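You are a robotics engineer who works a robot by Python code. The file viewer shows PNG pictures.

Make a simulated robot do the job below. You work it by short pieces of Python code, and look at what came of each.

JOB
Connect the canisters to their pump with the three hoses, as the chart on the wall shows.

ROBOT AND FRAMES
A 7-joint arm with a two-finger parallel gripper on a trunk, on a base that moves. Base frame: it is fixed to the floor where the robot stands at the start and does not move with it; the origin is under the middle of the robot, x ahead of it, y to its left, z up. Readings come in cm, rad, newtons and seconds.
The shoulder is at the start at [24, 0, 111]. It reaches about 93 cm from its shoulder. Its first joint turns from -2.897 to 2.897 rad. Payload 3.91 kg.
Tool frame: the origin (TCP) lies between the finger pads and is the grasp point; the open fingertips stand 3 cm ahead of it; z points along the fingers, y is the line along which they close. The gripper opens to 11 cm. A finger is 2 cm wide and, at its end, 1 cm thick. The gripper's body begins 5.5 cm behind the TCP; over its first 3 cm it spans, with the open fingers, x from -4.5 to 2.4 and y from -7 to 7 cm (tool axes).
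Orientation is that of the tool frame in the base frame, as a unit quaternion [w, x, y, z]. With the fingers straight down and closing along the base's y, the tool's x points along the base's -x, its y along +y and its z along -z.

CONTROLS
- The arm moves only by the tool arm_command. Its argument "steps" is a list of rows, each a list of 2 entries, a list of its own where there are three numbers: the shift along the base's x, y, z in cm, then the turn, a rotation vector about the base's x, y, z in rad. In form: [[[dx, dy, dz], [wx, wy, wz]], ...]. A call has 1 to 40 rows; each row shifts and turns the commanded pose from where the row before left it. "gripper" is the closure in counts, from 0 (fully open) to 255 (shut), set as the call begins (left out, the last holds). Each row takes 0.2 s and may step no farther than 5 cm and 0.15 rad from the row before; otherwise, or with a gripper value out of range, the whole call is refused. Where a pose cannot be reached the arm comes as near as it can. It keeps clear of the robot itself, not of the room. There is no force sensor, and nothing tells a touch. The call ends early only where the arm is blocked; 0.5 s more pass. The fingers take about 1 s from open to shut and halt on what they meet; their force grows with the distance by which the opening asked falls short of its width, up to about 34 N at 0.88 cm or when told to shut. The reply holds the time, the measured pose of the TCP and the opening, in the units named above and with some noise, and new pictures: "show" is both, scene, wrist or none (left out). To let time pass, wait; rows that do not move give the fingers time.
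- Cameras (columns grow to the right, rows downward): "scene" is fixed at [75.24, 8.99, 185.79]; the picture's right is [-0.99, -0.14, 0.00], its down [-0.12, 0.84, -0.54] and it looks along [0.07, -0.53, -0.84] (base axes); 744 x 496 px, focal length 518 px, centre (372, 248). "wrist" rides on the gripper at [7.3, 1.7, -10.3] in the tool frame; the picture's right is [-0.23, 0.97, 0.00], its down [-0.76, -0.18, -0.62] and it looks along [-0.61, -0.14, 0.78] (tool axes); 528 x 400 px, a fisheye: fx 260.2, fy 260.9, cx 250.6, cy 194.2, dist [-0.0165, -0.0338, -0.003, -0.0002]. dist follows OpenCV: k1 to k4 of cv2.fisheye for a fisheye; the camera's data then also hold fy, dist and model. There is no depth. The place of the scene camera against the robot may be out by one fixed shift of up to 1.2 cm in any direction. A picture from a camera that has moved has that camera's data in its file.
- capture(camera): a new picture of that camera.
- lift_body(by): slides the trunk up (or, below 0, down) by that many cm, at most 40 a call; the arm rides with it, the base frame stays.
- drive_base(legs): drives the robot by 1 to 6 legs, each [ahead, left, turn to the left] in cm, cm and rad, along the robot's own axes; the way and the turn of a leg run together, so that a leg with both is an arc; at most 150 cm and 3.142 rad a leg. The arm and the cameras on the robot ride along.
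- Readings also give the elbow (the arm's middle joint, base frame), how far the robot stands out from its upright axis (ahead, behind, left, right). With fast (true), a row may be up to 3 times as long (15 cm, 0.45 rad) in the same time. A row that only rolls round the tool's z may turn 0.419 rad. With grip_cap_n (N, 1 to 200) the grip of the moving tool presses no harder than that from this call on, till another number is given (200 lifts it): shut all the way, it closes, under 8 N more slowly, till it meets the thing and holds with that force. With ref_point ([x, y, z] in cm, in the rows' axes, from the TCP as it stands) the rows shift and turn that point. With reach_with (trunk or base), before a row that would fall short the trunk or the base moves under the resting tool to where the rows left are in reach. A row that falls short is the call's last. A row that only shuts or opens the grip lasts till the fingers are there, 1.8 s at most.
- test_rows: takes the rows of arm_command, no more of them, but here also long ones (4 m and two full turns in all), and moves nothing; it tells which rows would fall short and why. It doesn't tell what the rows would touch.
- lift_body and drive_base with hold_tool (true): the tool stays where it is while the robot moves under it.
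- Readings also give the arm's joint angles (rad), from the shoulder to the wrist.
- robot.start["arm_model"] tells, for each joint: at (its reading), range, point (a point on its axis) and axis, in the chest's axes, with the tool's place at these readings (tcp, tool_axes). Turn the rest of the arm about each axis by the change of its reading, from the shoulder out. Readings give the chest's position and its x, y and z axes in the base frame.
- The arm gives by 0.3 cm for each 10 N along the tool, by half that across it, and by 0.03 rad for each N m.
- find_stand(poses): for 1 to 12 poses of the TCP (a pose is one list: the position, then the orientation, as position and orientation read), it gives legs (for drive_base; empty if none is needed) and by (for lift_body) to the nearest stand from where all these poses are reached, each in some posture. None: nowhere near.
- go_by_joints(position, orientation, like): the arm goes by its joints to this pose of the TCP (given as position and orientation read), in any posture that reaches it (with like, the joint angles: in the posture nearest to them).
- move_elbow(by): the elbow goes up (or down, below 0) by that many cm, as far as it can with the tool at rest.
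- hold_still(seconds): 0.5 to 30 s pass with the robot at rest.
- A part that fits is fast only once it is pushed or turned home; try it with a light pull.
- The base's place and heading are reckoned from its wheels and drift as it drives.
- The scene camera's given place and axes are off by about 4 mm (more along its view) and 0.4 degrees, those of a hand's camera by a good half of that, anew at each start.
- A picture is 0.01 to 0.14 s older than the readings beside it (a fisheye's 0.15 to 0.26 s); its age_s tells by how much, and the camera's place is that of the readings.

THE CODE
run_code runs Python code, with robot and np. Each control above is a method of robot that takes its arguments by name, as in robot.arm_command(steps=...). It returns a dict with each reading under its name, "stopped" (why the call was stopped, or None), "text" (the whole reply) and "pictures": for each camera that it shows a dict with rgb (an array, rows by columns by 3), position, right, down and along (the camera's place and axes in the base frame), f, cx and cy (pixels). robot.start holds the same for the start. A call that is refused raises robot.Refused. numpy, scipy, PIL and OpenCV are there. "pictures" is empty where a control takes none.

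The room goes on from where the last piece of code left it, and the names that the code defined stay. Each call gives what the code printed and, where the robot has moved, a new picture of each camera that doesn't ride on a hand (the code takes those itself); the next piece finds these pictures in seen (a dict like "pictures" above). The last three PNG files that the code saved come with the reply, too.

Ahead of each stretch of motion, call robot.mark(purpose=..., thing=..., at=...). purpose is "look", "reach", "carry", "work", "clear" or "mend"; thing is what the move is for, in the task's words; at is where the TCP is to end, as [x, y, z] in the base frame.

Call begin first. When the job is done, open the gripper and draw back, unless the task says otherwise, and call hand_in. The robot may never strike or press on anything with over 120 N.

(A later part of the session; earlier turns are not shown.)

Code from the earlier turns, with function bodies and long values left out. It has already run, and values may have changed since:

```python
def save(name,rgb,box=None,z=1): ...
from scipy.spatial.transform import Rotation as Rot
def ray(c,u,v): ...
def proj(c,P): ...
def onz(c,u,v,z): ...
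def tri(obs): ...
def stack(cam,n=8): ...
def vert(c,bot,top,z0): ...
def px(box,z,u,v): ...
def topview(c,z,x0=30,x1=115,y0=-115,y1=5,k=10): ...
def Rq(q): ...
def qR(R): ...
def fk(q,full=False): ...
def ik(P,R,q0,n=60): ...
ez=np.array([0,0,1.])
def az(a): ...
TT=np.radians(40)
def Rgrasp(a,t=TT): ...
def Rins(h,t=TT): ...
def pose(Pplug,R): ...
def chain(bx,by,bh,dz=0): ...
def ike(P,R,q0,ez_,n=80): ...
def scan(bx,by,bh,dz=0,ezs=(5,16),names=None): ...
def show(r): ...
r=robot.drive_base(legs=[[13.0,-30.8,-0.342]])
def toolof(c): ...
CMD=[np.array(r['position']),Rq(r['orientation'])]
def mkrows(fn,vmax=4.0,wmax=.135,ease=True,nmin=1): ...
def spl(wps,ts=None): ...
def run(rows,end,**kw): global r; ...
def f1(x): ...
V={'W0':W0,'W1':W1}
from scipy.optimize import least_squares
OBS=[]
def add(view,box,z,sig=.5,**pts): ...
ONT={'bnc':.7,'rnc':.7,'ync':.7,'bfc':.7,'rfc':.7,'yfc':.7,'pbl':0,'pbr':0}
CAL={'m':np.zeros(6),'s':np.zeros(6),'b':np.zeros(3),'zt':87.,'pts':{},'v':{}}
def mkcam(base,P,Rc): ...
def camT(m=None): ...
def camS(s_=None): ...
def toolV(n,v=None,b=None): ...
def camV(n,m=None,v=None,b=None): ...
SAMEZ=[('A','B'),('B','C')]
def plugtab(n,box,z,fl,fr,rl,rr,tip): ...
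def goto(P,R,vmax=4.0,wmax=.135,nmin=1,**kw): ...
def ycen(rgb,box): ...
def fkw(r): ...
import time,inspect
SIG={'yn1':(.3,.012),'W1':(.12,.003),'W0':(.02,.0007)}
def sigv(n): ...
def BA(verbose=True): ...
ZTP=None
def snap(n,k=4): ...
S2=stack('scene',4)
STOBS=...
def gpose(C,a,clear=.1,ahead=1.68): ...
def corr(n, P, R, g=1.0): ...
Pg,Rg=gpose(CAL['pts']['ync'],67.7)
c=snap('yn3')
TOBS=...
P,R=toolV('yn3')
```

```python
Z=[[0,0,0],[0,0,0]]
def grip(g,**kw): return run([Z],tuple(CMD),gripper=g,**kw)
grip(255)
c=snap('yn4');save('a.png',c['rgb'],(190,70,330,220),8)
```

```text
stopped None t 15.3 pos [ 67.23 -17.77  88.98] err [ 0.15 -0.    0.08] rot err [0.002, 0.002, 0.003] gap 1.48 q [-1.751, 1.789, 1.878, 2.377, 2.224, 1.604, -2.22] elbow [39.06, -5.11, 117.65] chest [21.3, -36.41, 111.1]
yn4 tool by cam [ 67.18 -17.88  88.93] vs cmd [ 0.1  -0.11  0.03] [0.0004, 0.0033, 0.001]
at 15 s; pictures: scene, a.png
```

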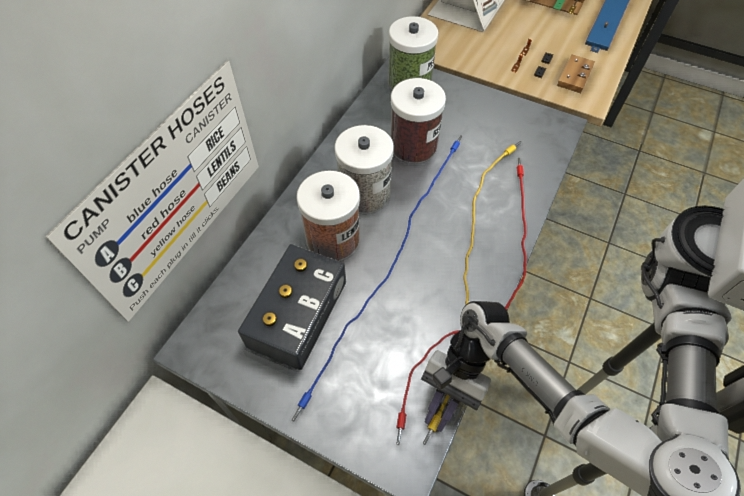

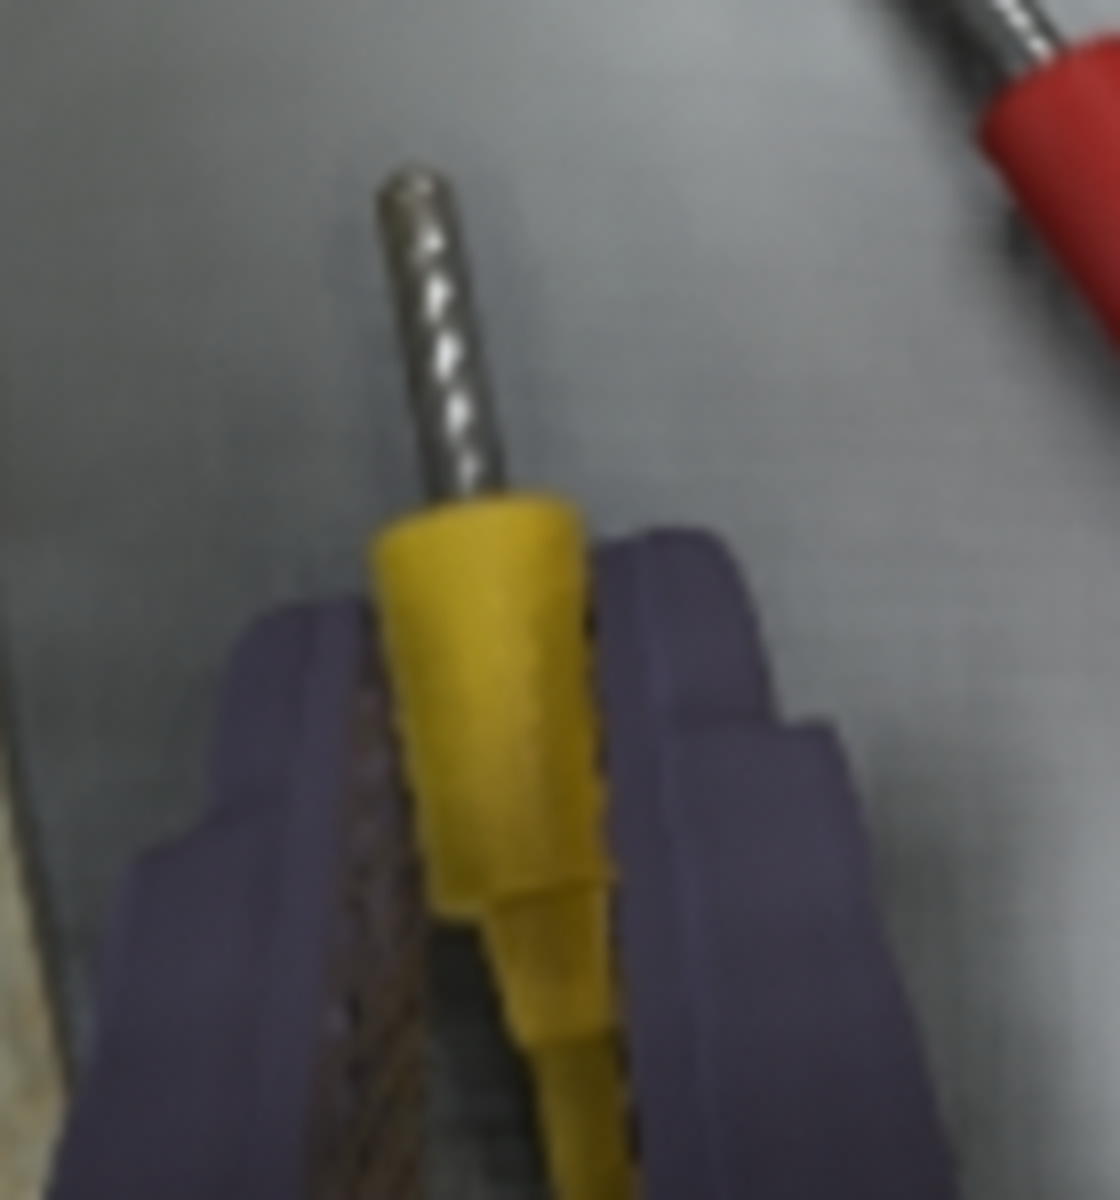

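```python
def inhand(n,box,z,fl,fr,tip,h=.76):
    c=camV(n);P,R=toolV(n);zz=CAL['zt']+h
    Q=[R.T@(onz(c,*px(box,z,*u),zz)-P) for u in(fl,fr,tip)]
    F=(Q[0]+Q[1])/2;ax=(Q[2]-F)/np.linalg.norm(Q[2]-F)
    print('tip',Q[2],'front',F,'axis',ax.round(3),'pin',np.linalg.norm(Q[2]-F),'dia',np.linalg.norm(Q[0]-Q[1]));return Q[2],F,ax
TIP,FR,AXS=inhand('yn4',(190,70),8,(370,548),(582,505),(408,165))
def ptip(tip,R): return np.array(tip,float)-R@TIP,R
def slerpR(Ra,Rb,f): return Rot.from_rotvec(Rot.from_matrix(Rb@Ra.T).as_rotvec()*f).as_matrix()@Ra
R1=Rins(-62);E=ptip((86,-41,102),R1)
Ra=CMD[1]
wps=[(CMD[0]+[.5,0,5],slerpR(Ra,R1,.06)),(np.array([73,-25,104.]),slerpR(Ra,R1,.5)),E]
rows,end=mkrows(spl(wps));print(len(rows),E[0]);print(robot.test_rows(steps=rows)['text'])
```

```text
tip [ 3.24 -0.04  5.74] front [ 0.94 -0.03  3.81] axis [ 0.77 -0.    0.64] pin 3.0085065545825045 dia 1.6052401591789864
15 [ 84.95 -38.94 108.18]
every row is in reach
at 15 s; pictures: scene
```

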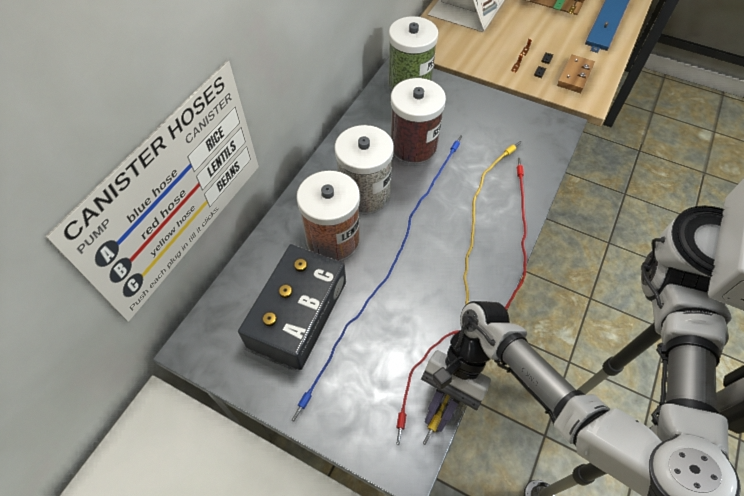

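```python
robot.mark(purpose='carry',thing='yellow hose to pump socket C',at=[96.9,-39.6,98.6])
run(rows,end)
c=snap('yc1');save('a.png',c['rgb'],None,2)
print([proj(camV('yc1'),CAL['pts'][k]) for k in 'ABC'])
save('b.png',c['rgb'],(190,70,330,220),8)
```

```text
stopped None t 18.7 pos [ 85.03 -38.9  107.88] err [ 0.08  0.04 -0.3 ] rot err [-0.001, 0.004, -0.0] gap 1.48 q [-1.485, 1.489, 1.23, 1.799, 1.192, 1.131, -2.67] elbow [48.45, -8.1, 108.64] chest [21.27, -36.31, 110.57]
yc1 tool by cam [ 85.05 -39.01 107.92] vs cmd [ 0.1  -0.07 -0.26] [0.0002, 0.002, 0.0005]
[array([448.47,  -2.29]), array([399.72,  14.04]), array([347.  ,  40.77])]
at 19 s; pictures: scene, a.png, b.png
```

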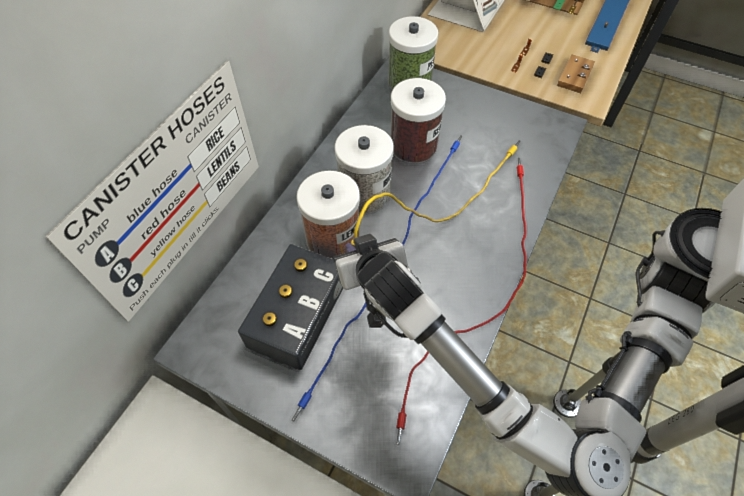

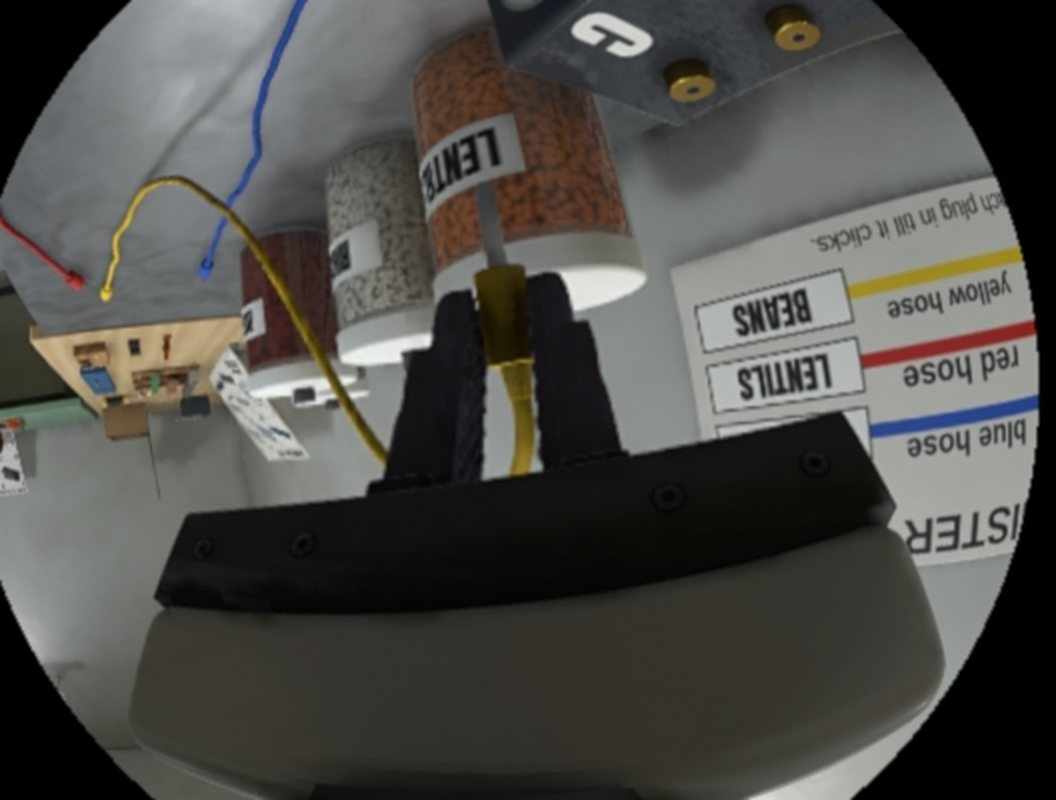

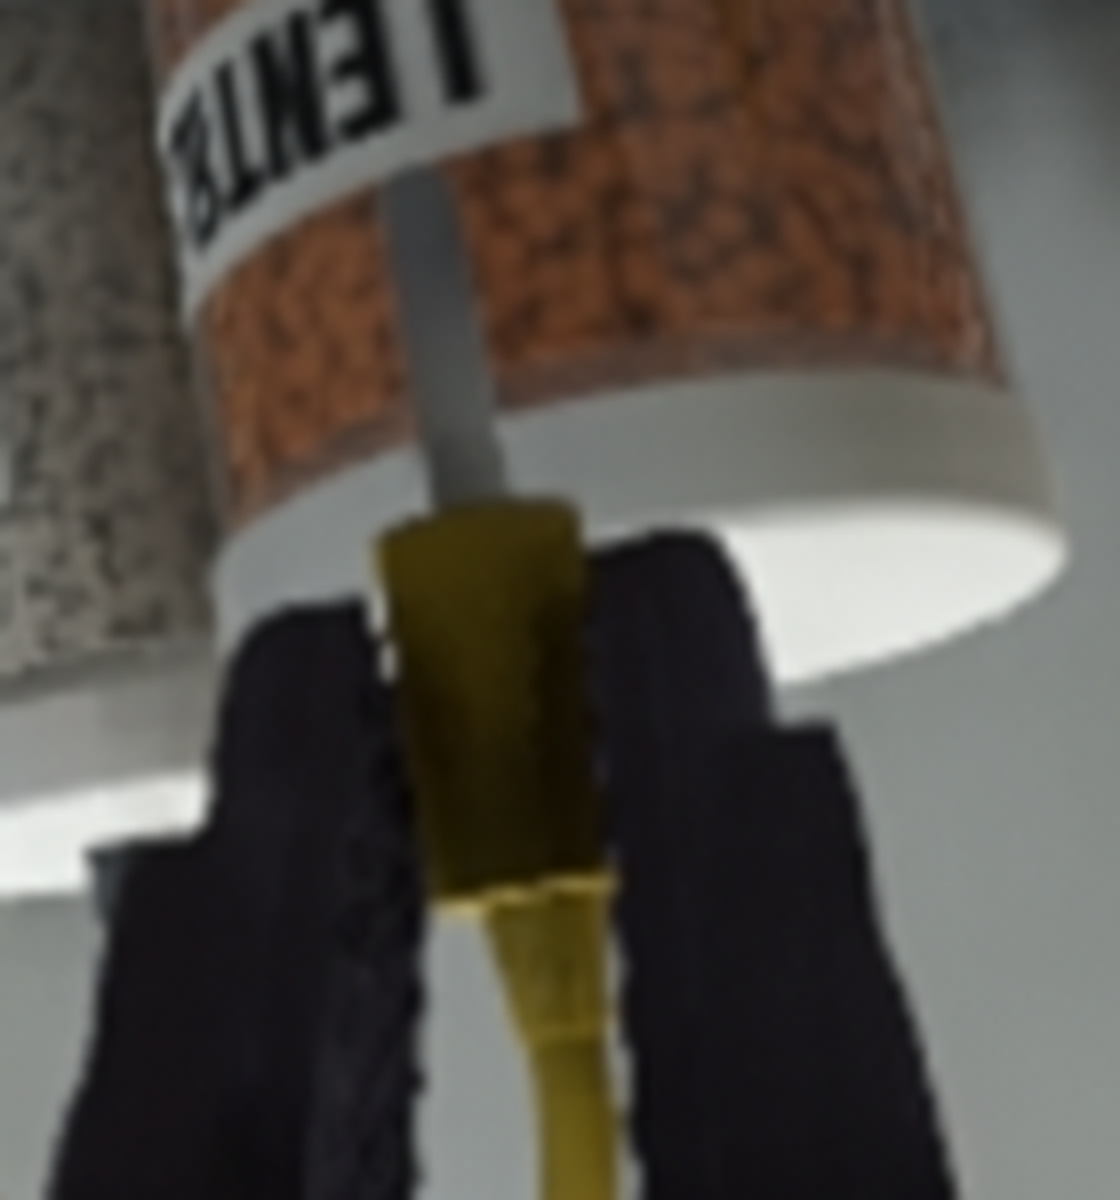

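```python
save('a.png',c['rgb'],(320,0,420,70),12)
save('b.png',c['rgb'][::-1,::-1],(528-230,400-210,528-100,400-50),7)
```

```text
at 19 s; pictures: a.png, b.png
```

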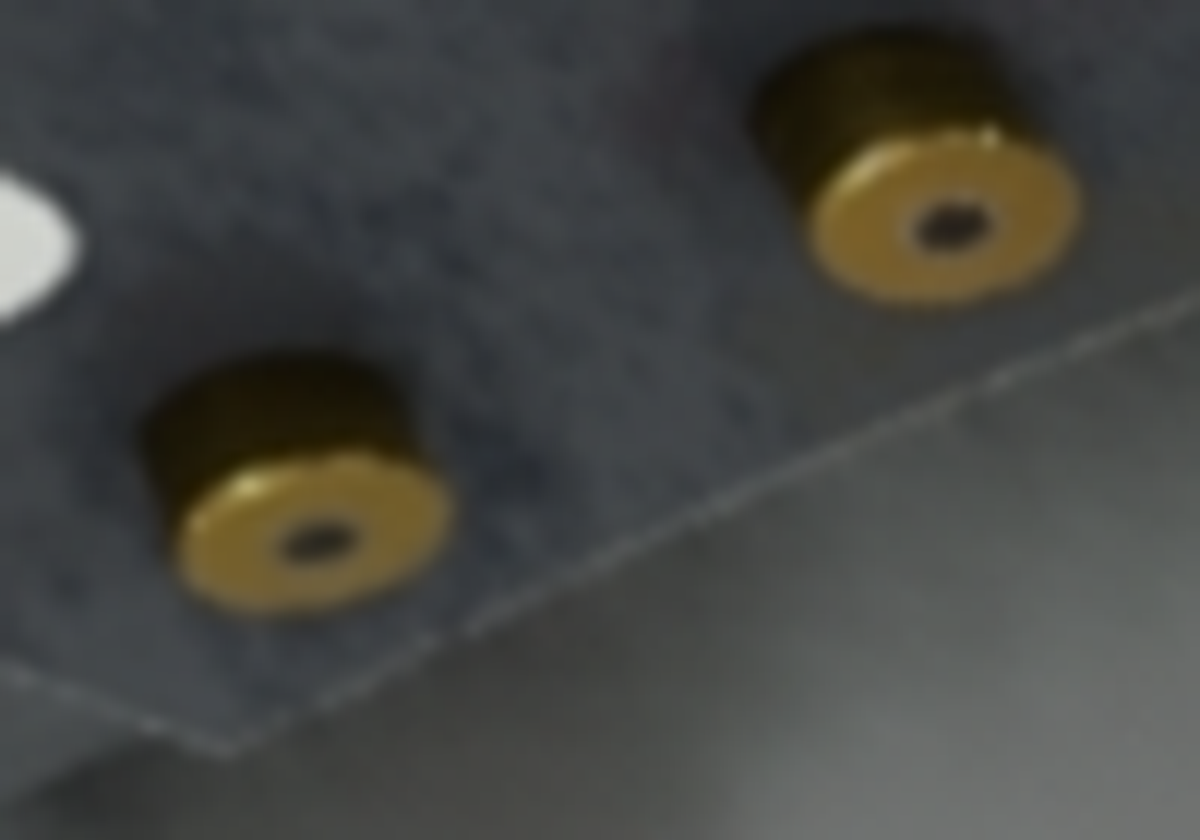

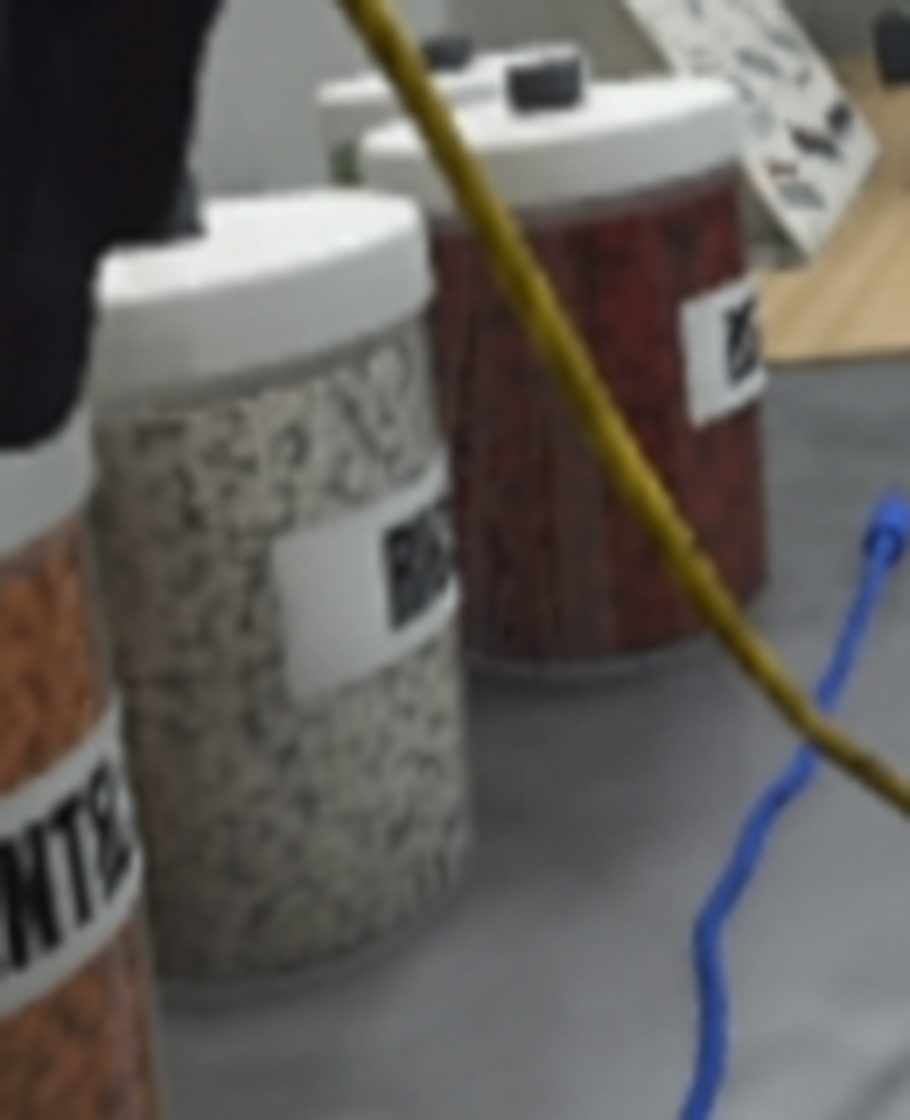

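```python
add('yc1',(320,0),12,.25,C=(320,542),B=(952,226))
add('yc1',(0,0),1,.7,bfc=(528-230+0,0)) if False else None
u=px((528-230,400-210),7,888,520);OBS.append(('yc1','bfc',np.array([527-u[0],399-u[1]]),.7))
BA(['A','B','C','bfc'])
Cs=CAL['pts']['C'].copy()
R1=Rins(-60)
rows,end=mkrows(spl([(ptip((Cs+[-4,0,5]),R1)[0],R1),ptip(Cs+[0,0,2.2],R1)]),vmax=3)
print(robot.test_rows(steps=rows)['text'])
run(rows,end)
c=snap('yc2');save('a.png',c['rgb'],(190,0,330,150),8)
print([proj(camV('yc2'),CAL['pts'][k]) for k in 'ABC'])
```

```text
mount [0.1805, -0.0953, 0.0514, 0.0002, 0.0009, 0.0008] scene [-0.0065, 0.2775, 0.2658, 0.0023, -0.0053, 0.0043] b [0.071, 0.528, 0.002] zt 85.95 +- 0.11 rms 0.64
A [101.11 -29.11  95.67] [0.16 0.1  0.11] [('S', [0.0, 0.0]), ('W1', [0.1, 0.6])]
B [ 99.49 -35.49  95.67] [0.15 0.09 0.11] [('S', [0.0, -0.3]), ('W1', [0.1, 0.7]), ('yc1', [0.0, -0.1])]
C [ 97.84 -41.73  95.67] [0.13 0.12 0.11] [('S', [0.1, 0.0]), ('W1', [-0.0, 0.3]), ('yc1', [0.0, 0.0])]
bfc [ 67.83 -87.19  86.69] [0.13 0.18 0.12] [('S', [0.1, -0.2]), ('W1', [0.2, 0.1]), ('W0', [-0.5, 0.3]), ('yc1', [-0.5, -0.5])]
views {'yn1': [-0.092, -0.408, 0.01, -0.011, 0.002, -0.02], 'yn3': [-0.007, -0.057, -0.009, -0.0, 0.0, -0.0]}
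every row is in reach
stopped None t 20.9 pos [ 96.66 -39.55 103.91] err [-0.05  0.16 -0.14] rot err [0.002, 0.001, -0.001] gap 1.48 q [-1.223, 1.484, 1.288, 1.384, 1.216, 1.105, -2.496] elbow [55.97, -13.41, 108.42] chest [21.29, -36.31, 110.57]
yc2 tool by cam [ 96.54 -39.74 103.85] vs cmd [-0.18 -0.03 -0.19] [0.001, -0.0011, 0.0005]
[array([403.49, -38.66]), array([309.  ,   8.79]), array([238.06,  64.49])]
at 21 s; pictures: scene, a.png
```

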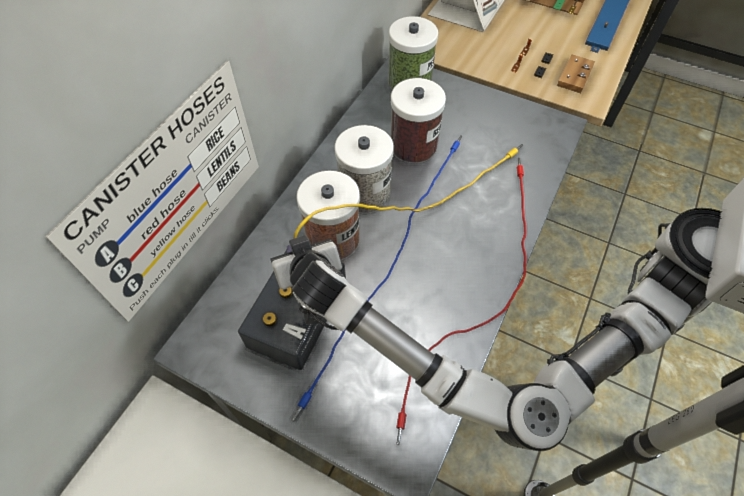

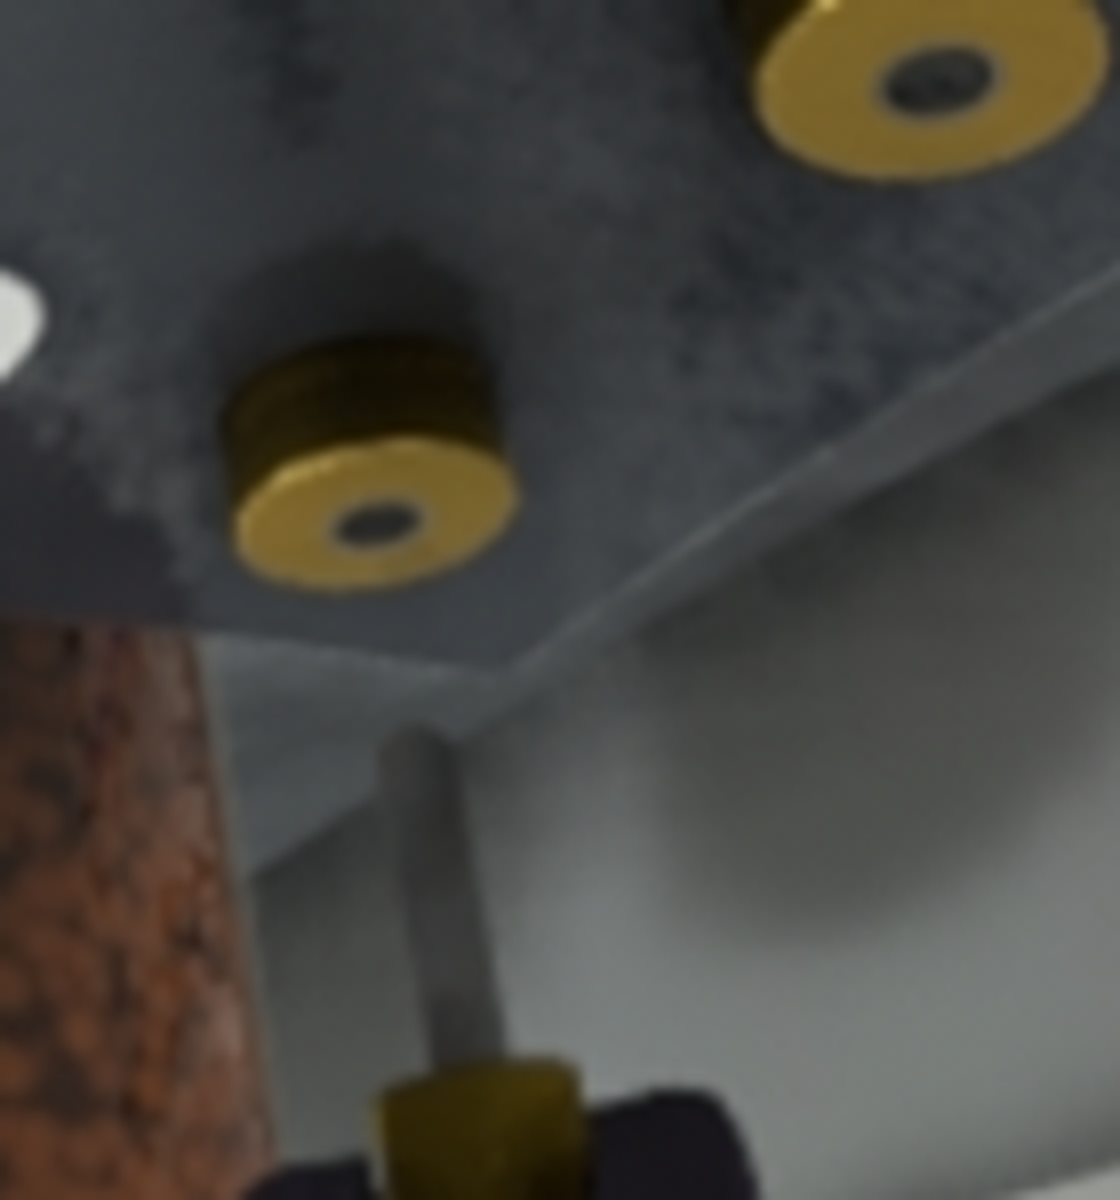

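```python
add('yc2',(190,0),8,.2,C=(378,526),B=(939,81))
BA(['A','B','C','ync'])
TIP,FR,AXS=inhand('yn4',(190,70),8,(370,548),(582,505),(410,163))
def status(n,k):
    P,R=toolV(n);t=P+R@TIP;d=t-CAL['pts'][k];h=R[:,2].copy();h[2]=0;h/=np.linalg.norm(h)
    print('tip-socket: depth %.3f side %.3f up %.3f'%(d@h,d@np.cross(ez,h),d[2]),'axis',(R@AXS).round(3).tolist());return d
status('yc2','C')
```

```text
mount [0.1922, -0.078, 0.0505, 0.0008, 0.0003, 0.0016] scene [-0.0636, 0.3614, 0.0167, 0.0006, -0.0058, 0.0036] b [0.075, 0.565, 0.002] zt 86.00 +- 0.10 rms 0.64
A [100.99 -29.09  95.76] [0.11 0.09 0.07] [('S', [0.0, 0.0]), ('W1', [0.2, 0.6])]
B [ 99.36 -35.48  95.76] [0.08 0.07 0.07] [('S', [0.2, -0.4]), ('W1', [0.1, 0.8]), ('yc1', [-0.1, -0.1]), ('yc2', [0.1, -0.1])]
C [ 97.73 -41.67  95.76] [0.07 0.09 0.07] [('S', [0.0, 0.1]), ('W1', [0.1, 0.3]), ('yc1', [0.1, 0.0]), ('yc2', [-0.0, 0.0])]
ync [ 67.86 -16.41  86.76] [0.03 0.04 0.11] [('S', [-0.0, 0.1]), ('W0', [-0.1, 0.1]), ('yn1', [0.0, -0.0]), ('yn2', [0.1, 0.1]), ('yn3', [-0.2, -0.1])]
views {'yn1': [-0.091, -0.396, -0.014, -0.012, 0.002, -0.02], 'yn3': [-0.009, -0.059, -0.006, -0.0, 0.0, -0.0]}
tip [3.33 0.01 5.6 ] front [ 1.01 -0.01  3.67] axis [0.77 0.01 0.64] pin 3.0162858742097436 dia 1.6013917363847077
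tip-socket: depth -0.135 side -0.030 up 1.939 axis [0.005, 0.006, -1.0]
at 21 s; pictures: none, as the robot has not moved
```

```python
for k in ONT:
    if ONT[k]: ONT[k]=.8
TIP,FR,AXS=inhand('yn4',(190,70),8,(370,548),(582,505),(410,163),h=.8)
d=status('yc2','C')
goto(CMD[0]-d+[0,0,.35],CMD[1],vmax=1.)
c=snap('yc3');save('a.png',c['rgb'],(205,55,285,145),12);status('yc3','C')
print((proj(camV('yc3'),CAL['pts']['C'])-[205,55]+.5)*12,(proj(camT(),TIP)-[205,55]+.5)*12,proj(camV('yc3'),CAL['pts']['B']))
save('b.png',c['rgb'],(280,0,360,70),12)
```

```text
tip [3.34 0.01 5.56] front [ 1.03 -0.    3.63] axis [0.77 0.01 0.64] pin 3.008144572183266 dia 1.5970693961516047
tip-socket: depth -0.175 side -0.025 up 1.958 axis [0.005, 0.006, -1.0]
stopped None t 21.6 pos [ 96.78 -39.84 102.27] err [-0.04  0.01 -0.17] rot err [0.002, 0.001, -0.001] gap 1.48 q [-1.223, 1.461, 1.306, 1.389, 1.23, 1.084, -2.487] elbow [55.94, -13.81, 107.47] chest [21.29, -36.31, 110.57]
yc3 tool by cam [ 96.67 -39.85 102.24] vs cmd [-0.15 -0.   -0.2 ] [-0.0, -0.0001, -0.0004]
tip-socket: depth 0.009 side 0.006 up 0.348 axis [0.004, 0.004, -1.0]
[422.69 366.38] [435.  424.5] [315.96  30.1 ]
at 22 s; pictures: scene, a.png, b.png
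```

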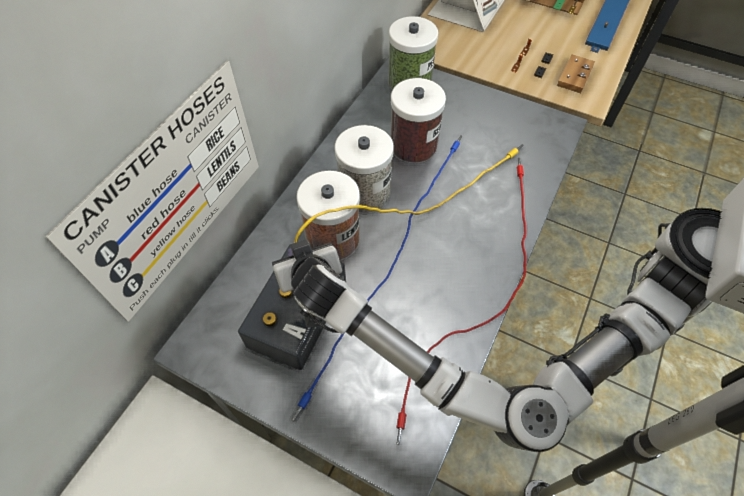

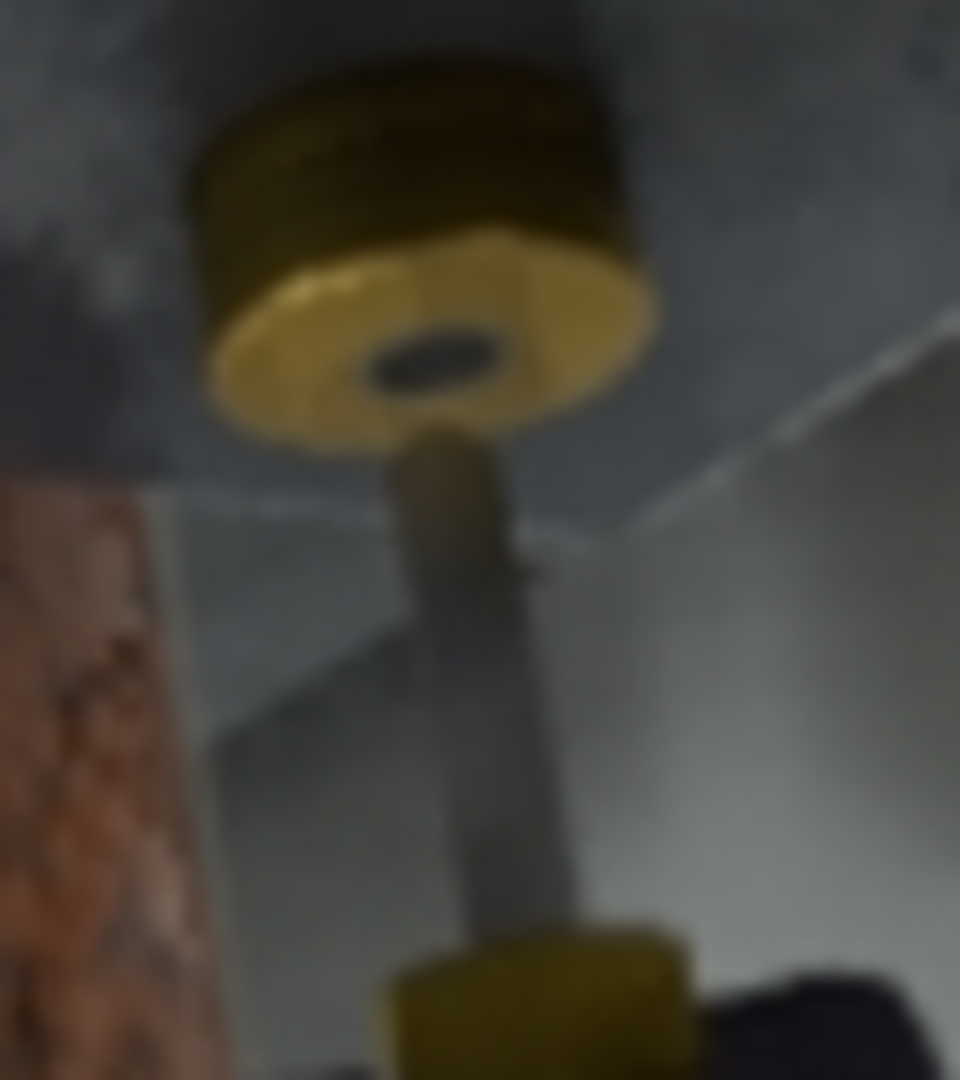

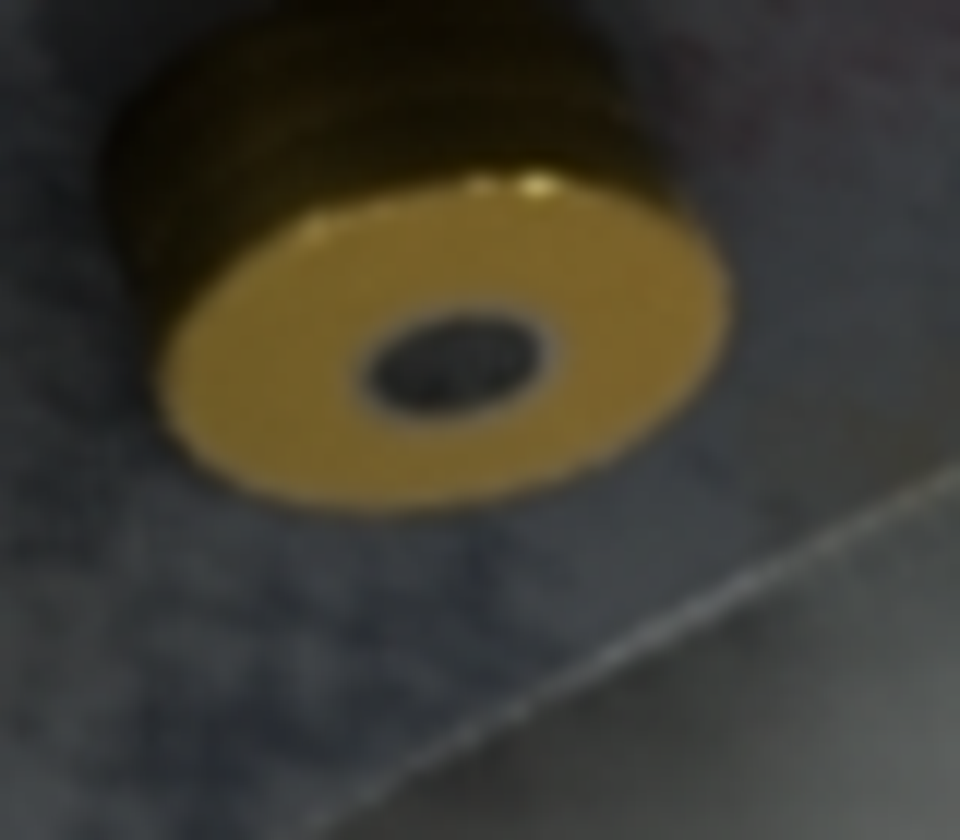

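```python
add('yc3',(205,55),12,.2,C=(435,362));add('yc3',(280,0),12,.2,B=(455,366))
robot.mark(purpose='work',thing='yellow hose plug into pump socket C',at=[96.8,-39.8,98.9])
dy=CMD[1][:,1]*.05
rows=[[(dy+[0,0,-.2]).tolist(),[0,0,0]]]+[[[0,0,-.3],[0,0,0]]]*4
run(rows,(CMD[0]+dy+[0,0,-1.4],CMD[1]))
c=snap('yc4');save('a.png',c['rgb'],(205,65,295,165),11);status('yc4','C')
print((proj(camV('yc4'),CAL['pts']['C'])-[205,65]+.5)*11)
```

```text
stopped None t 23.2 pos [ 96.78 -39.8  100.89] err [-0.09  0.02 -0.15] rot err [-0.001, 0.005, -0.002] gap 1.48 q [-1.223, 1.443, 1.319, 1.384, 1.236, 1.075, -2.473] elbow [55.91, -13.97, 107.01] chest [21.27, -36.31, 110.57]
yc4 tool by cam [ 96.82 -39.88 100.83] vs cmd [-0.05 -0.06 -0.21] [-0.0011, 0.0022, -0.0026]
tip-socket: depth 0.105 side 0.093 up -1.061 axis [0.001, 0.003, -1.0]
[409.9  444.01]
at 23 s; pictures: scene, a.png
```

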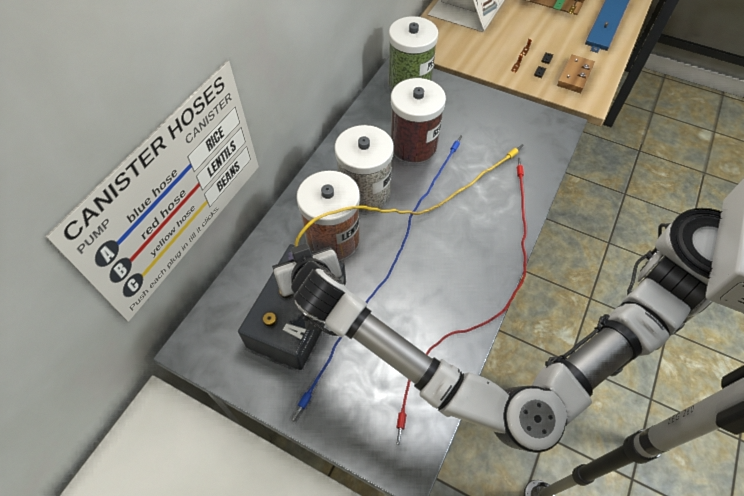

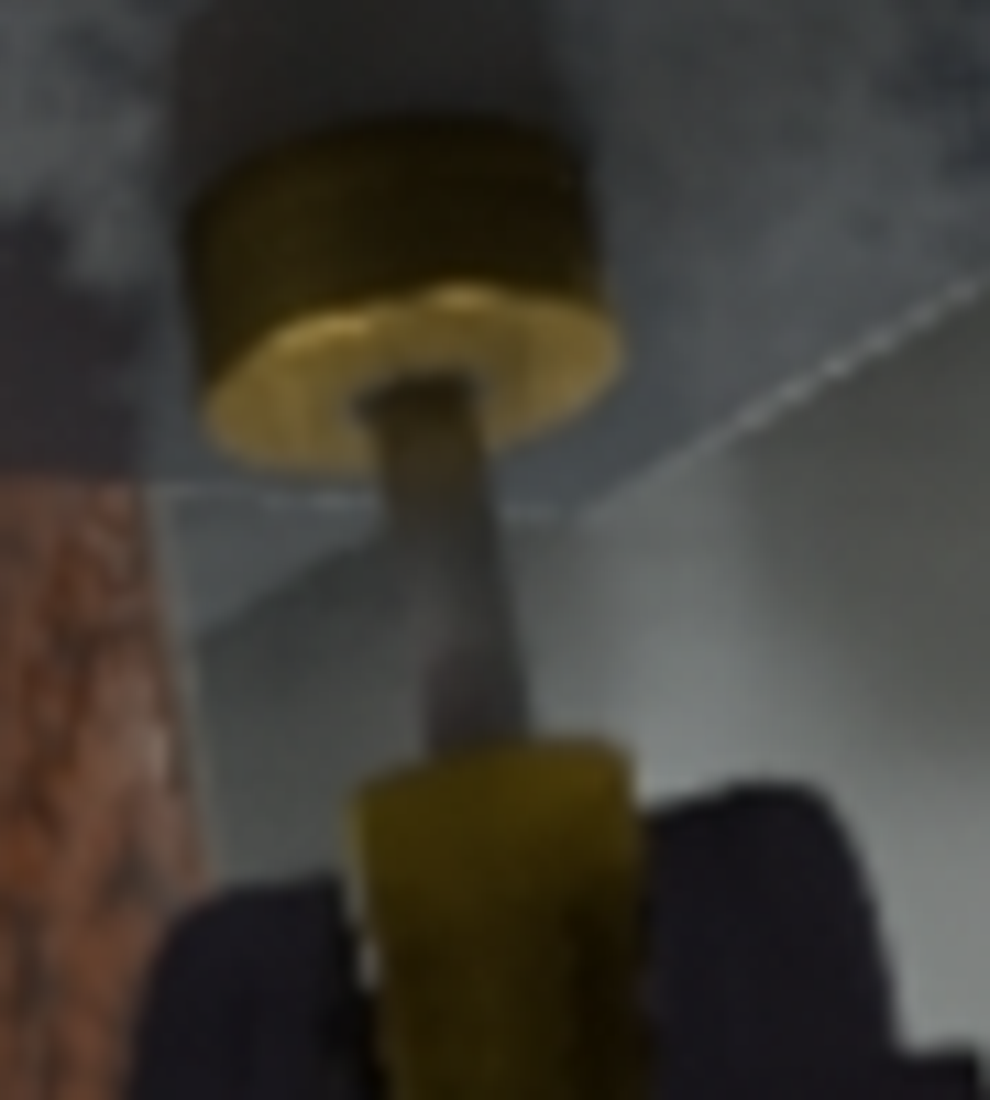

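```python
c=snap('yc4b');print(c['age_s']);print(np.abs(c['rgb'].astype(float)-V['yc4']['rgb']).mean())
h=robot.hold_still(seconds=.5);print(h['t'],h['position'])
c=snap('yc4c');print(np.abs(c['rgb'].astype(float)-V['yc4']['rgb']).mean())
save('a.png',c['rgb'],(205,65,295,165),11);status('yc4c','C')
print((proj(camV('yc4c'),CAL['pts']['C'])-[205,65]+.5)*11,proj(camV('yc4c'),CAL['pts']['B']))
save('b.png',c['rgb'],None,2)
```

```text
yc4b tool by cam [ 96.82 -39.88 100.83] vs cmd [-0.05 -0.06 -0.21] [-0.0011, 0.0022, -0.0026]
0.179
0.4169318181818182
23.7 [96.79, -39.8, 100.88]
yc4c tool by cam [ 96.83 -39.88 100.82] vs cmd [-0.04 -0.06 -0.21] [-0.0009, 0.0029, -0.0026]
3.976054292929293
tip-socket: depth 0.107 side 0.097 up -1.067 axis [0.001, 0.004, -1.0]
[409.1  445.14] [322.84  52.71]
at 24 s; pictures: scene, a.png, b.png
```

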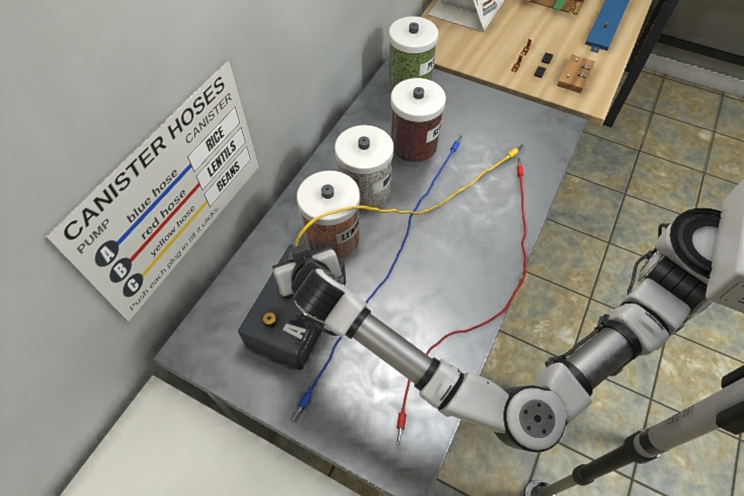

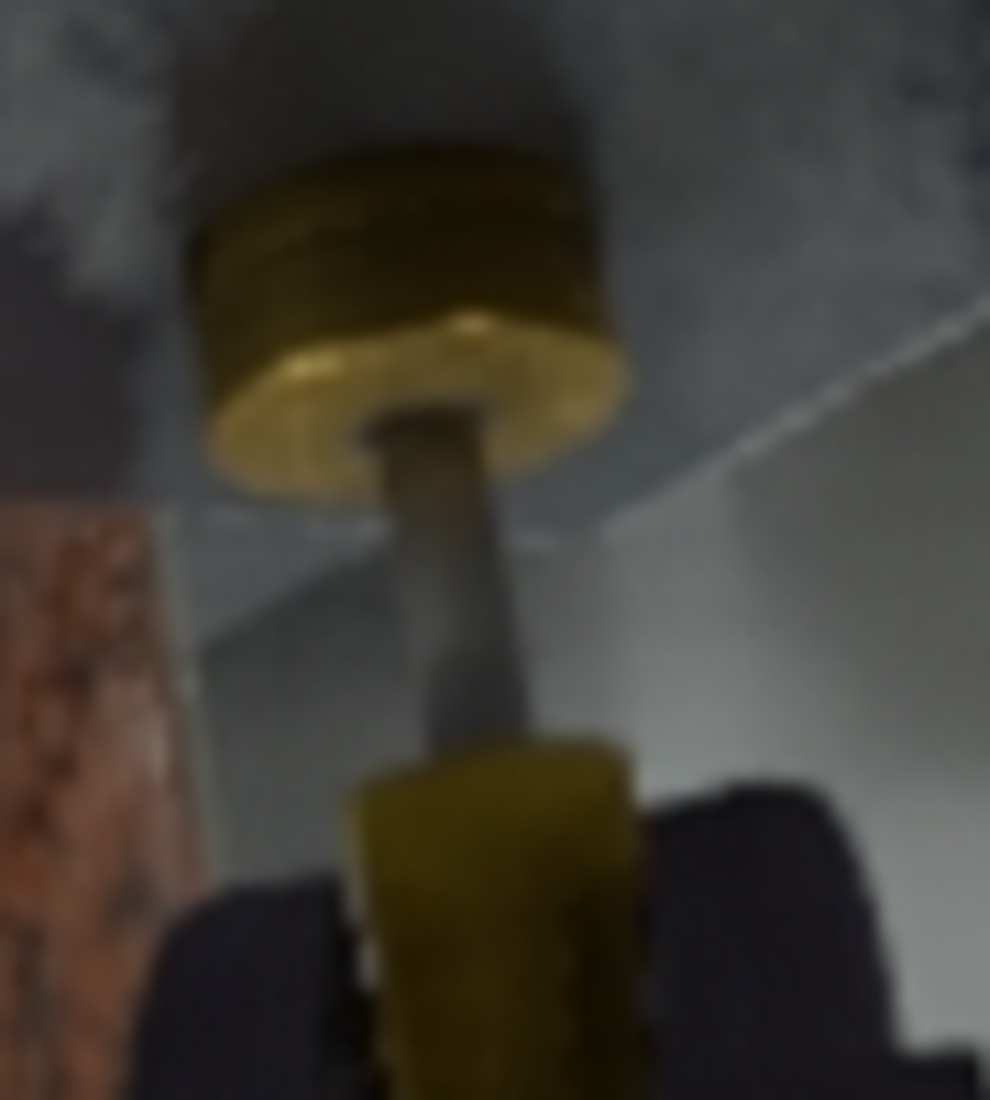

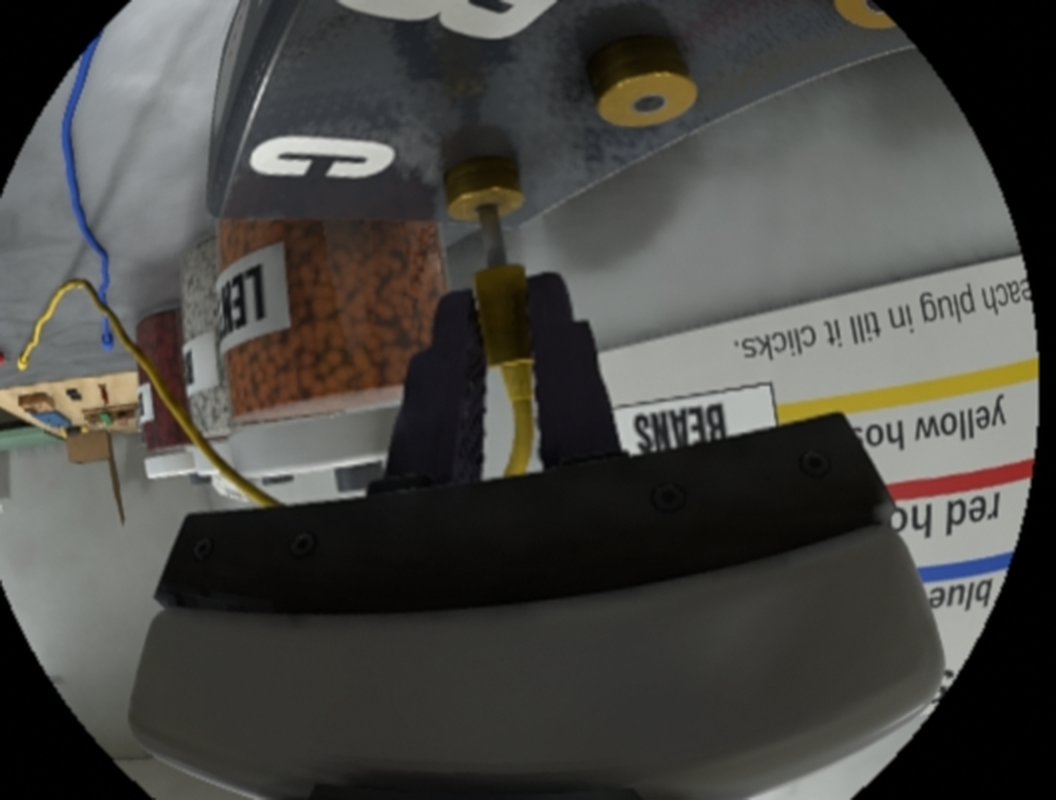

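```python
def snap(n,k=4,hold=True):
    if hold: robot.hold_still(seconds=.5)
    c=stack('wrist',k);V[n]=c;P,R=toolof(c);c['P']=P;c['R']=R;c['r']=r
    print(n,'tool by cam',P,'vs cmd',P-CMD[0],Rot.from_matrix(R@CMD[1].T).as_rotvec().round(4).tolist());return c
add('yc4c',(205,65),11,.3,C=(420,423))
save('b.png',V['yc4c']['rgb'],(285,15,365,75),12)
def down(dzs,**kw):
    return run([[[0,0,-float(d)],[0,0,0]] for d in dzs],(CMD[0]-ez*sum(dzs),CMD[1]),**kw)
down([.4,.5,.5,.4,.3,.2])
c=snap('yc5');save('a.png',c['rgb'],(205,90,305,200),10);status('yc5','C')
print((proj(camV('yc5'),CAL['pts']['C'])-[205,90]+.5)*10)
```

```text
stopped None t 25.3 pos [ 96.69 -39.76  99.17] err [-0.18  0.06  0.43] rot err [-0.007, -0.004, 0.0] gap 1.48 q [-1.232, 1.412, 1.335, 1.393, 1.248, 1.049, -2.454] elbow [55.48, -13.38, 105.42] chest [21.19, -36.39, 110.48]
yc5 tool by cam [ 96.78 -39.82  99.23] vs cmd [-0.09  0.    0.5 ] [-0.0076, -0.0036, 0.0013]
tip-socket: depth 0.085 side 0.109 up -2.639 axis [0.007, -0.003, -1.0]
[415.83 399.25]
at 26 s; pictures: scene, b.png, a.png
```

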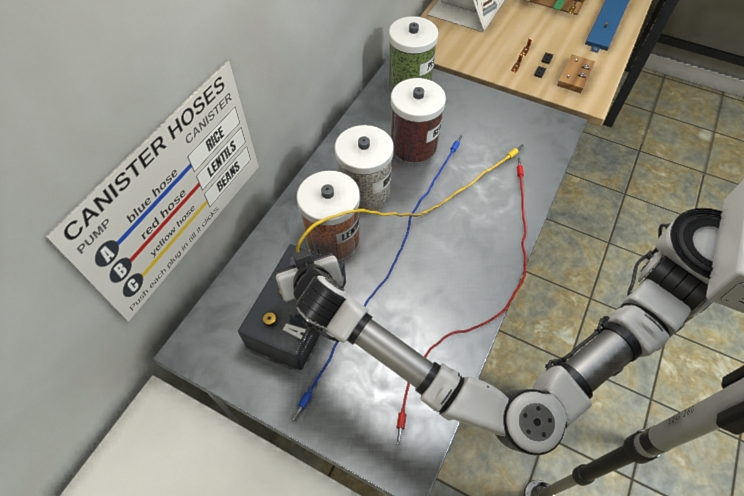

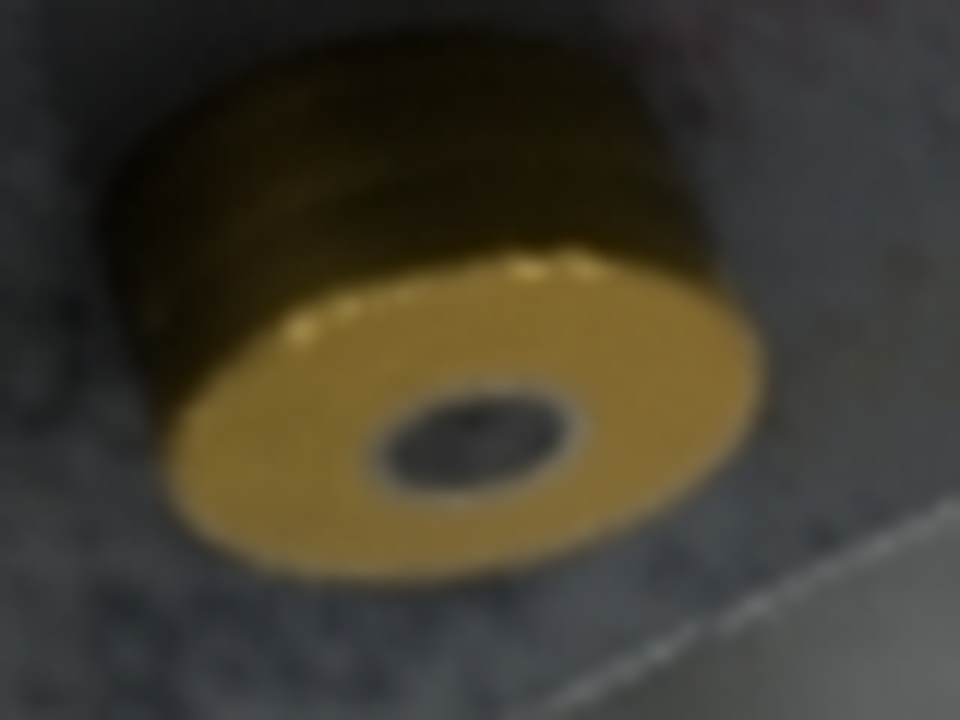

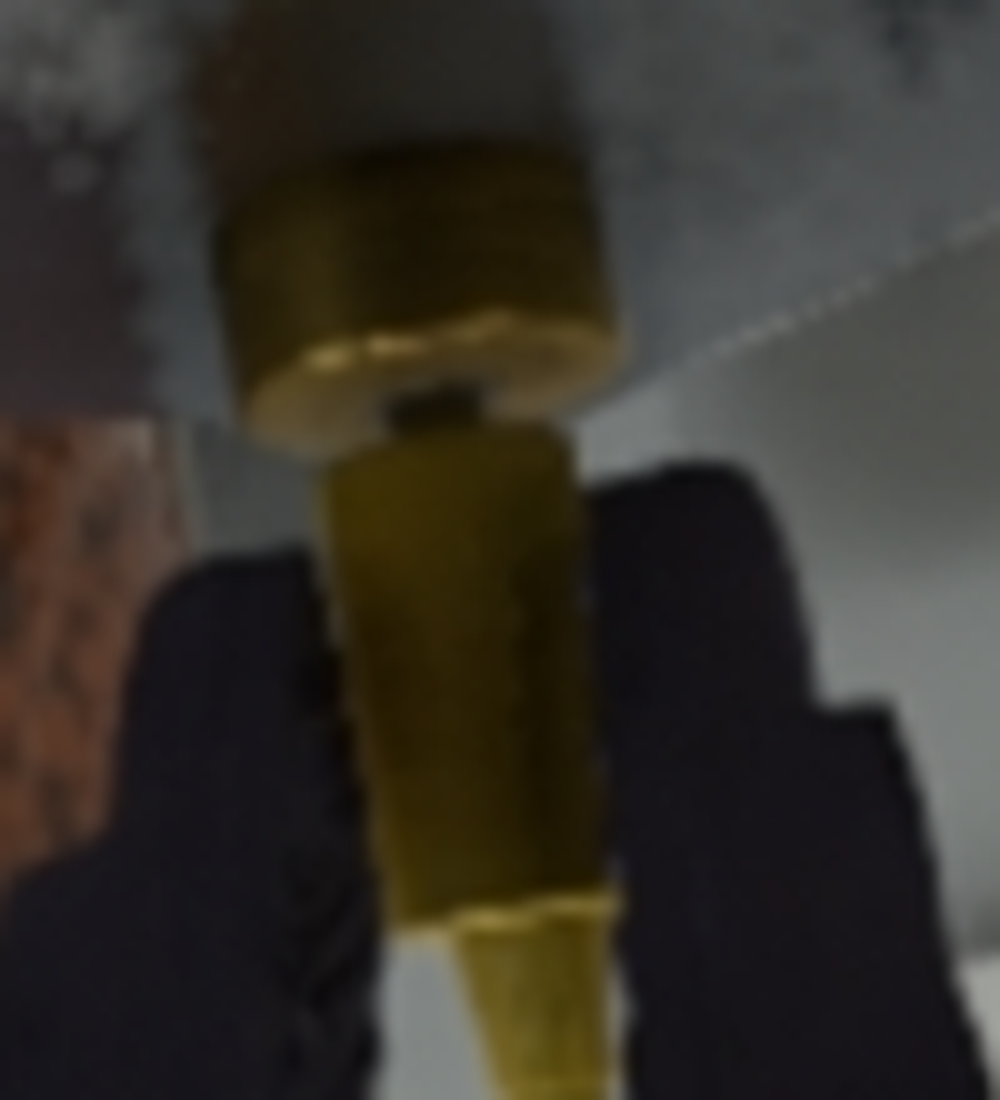

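```python
add('yc4c',(285,15),12,.2,B=(476,441))
down([.15,.15])
c=snap('yc6');save('a.png',c['rgb'],(205,90,305,200),10);status('yc6','C')
```

```text
stopped None t 26.5 pos [ 96.74 -39.69  98.91] err [-0.13  0.13  0.47] rot err [-0.007, -0.002, -0.003] gap 1.48 q [-1.232, 1.41, 1.339, 1.393, 1.25, 1.047, -2.452] elbow [55.65, -13.69, 105.4] chest [21.19, -36.39, 110.48]
yc6 tool by cam [ 96.75 -39.93  98.86] vs cmd [-0.11 -0.11  0.42] [-0.007, -0.0055, 0.0005]
tip-socket: depth 0.172 side 0.039 up -3.015 axis [0.009, -0.003, -1.0]
at 27 s; pictures: scene, a.png
```

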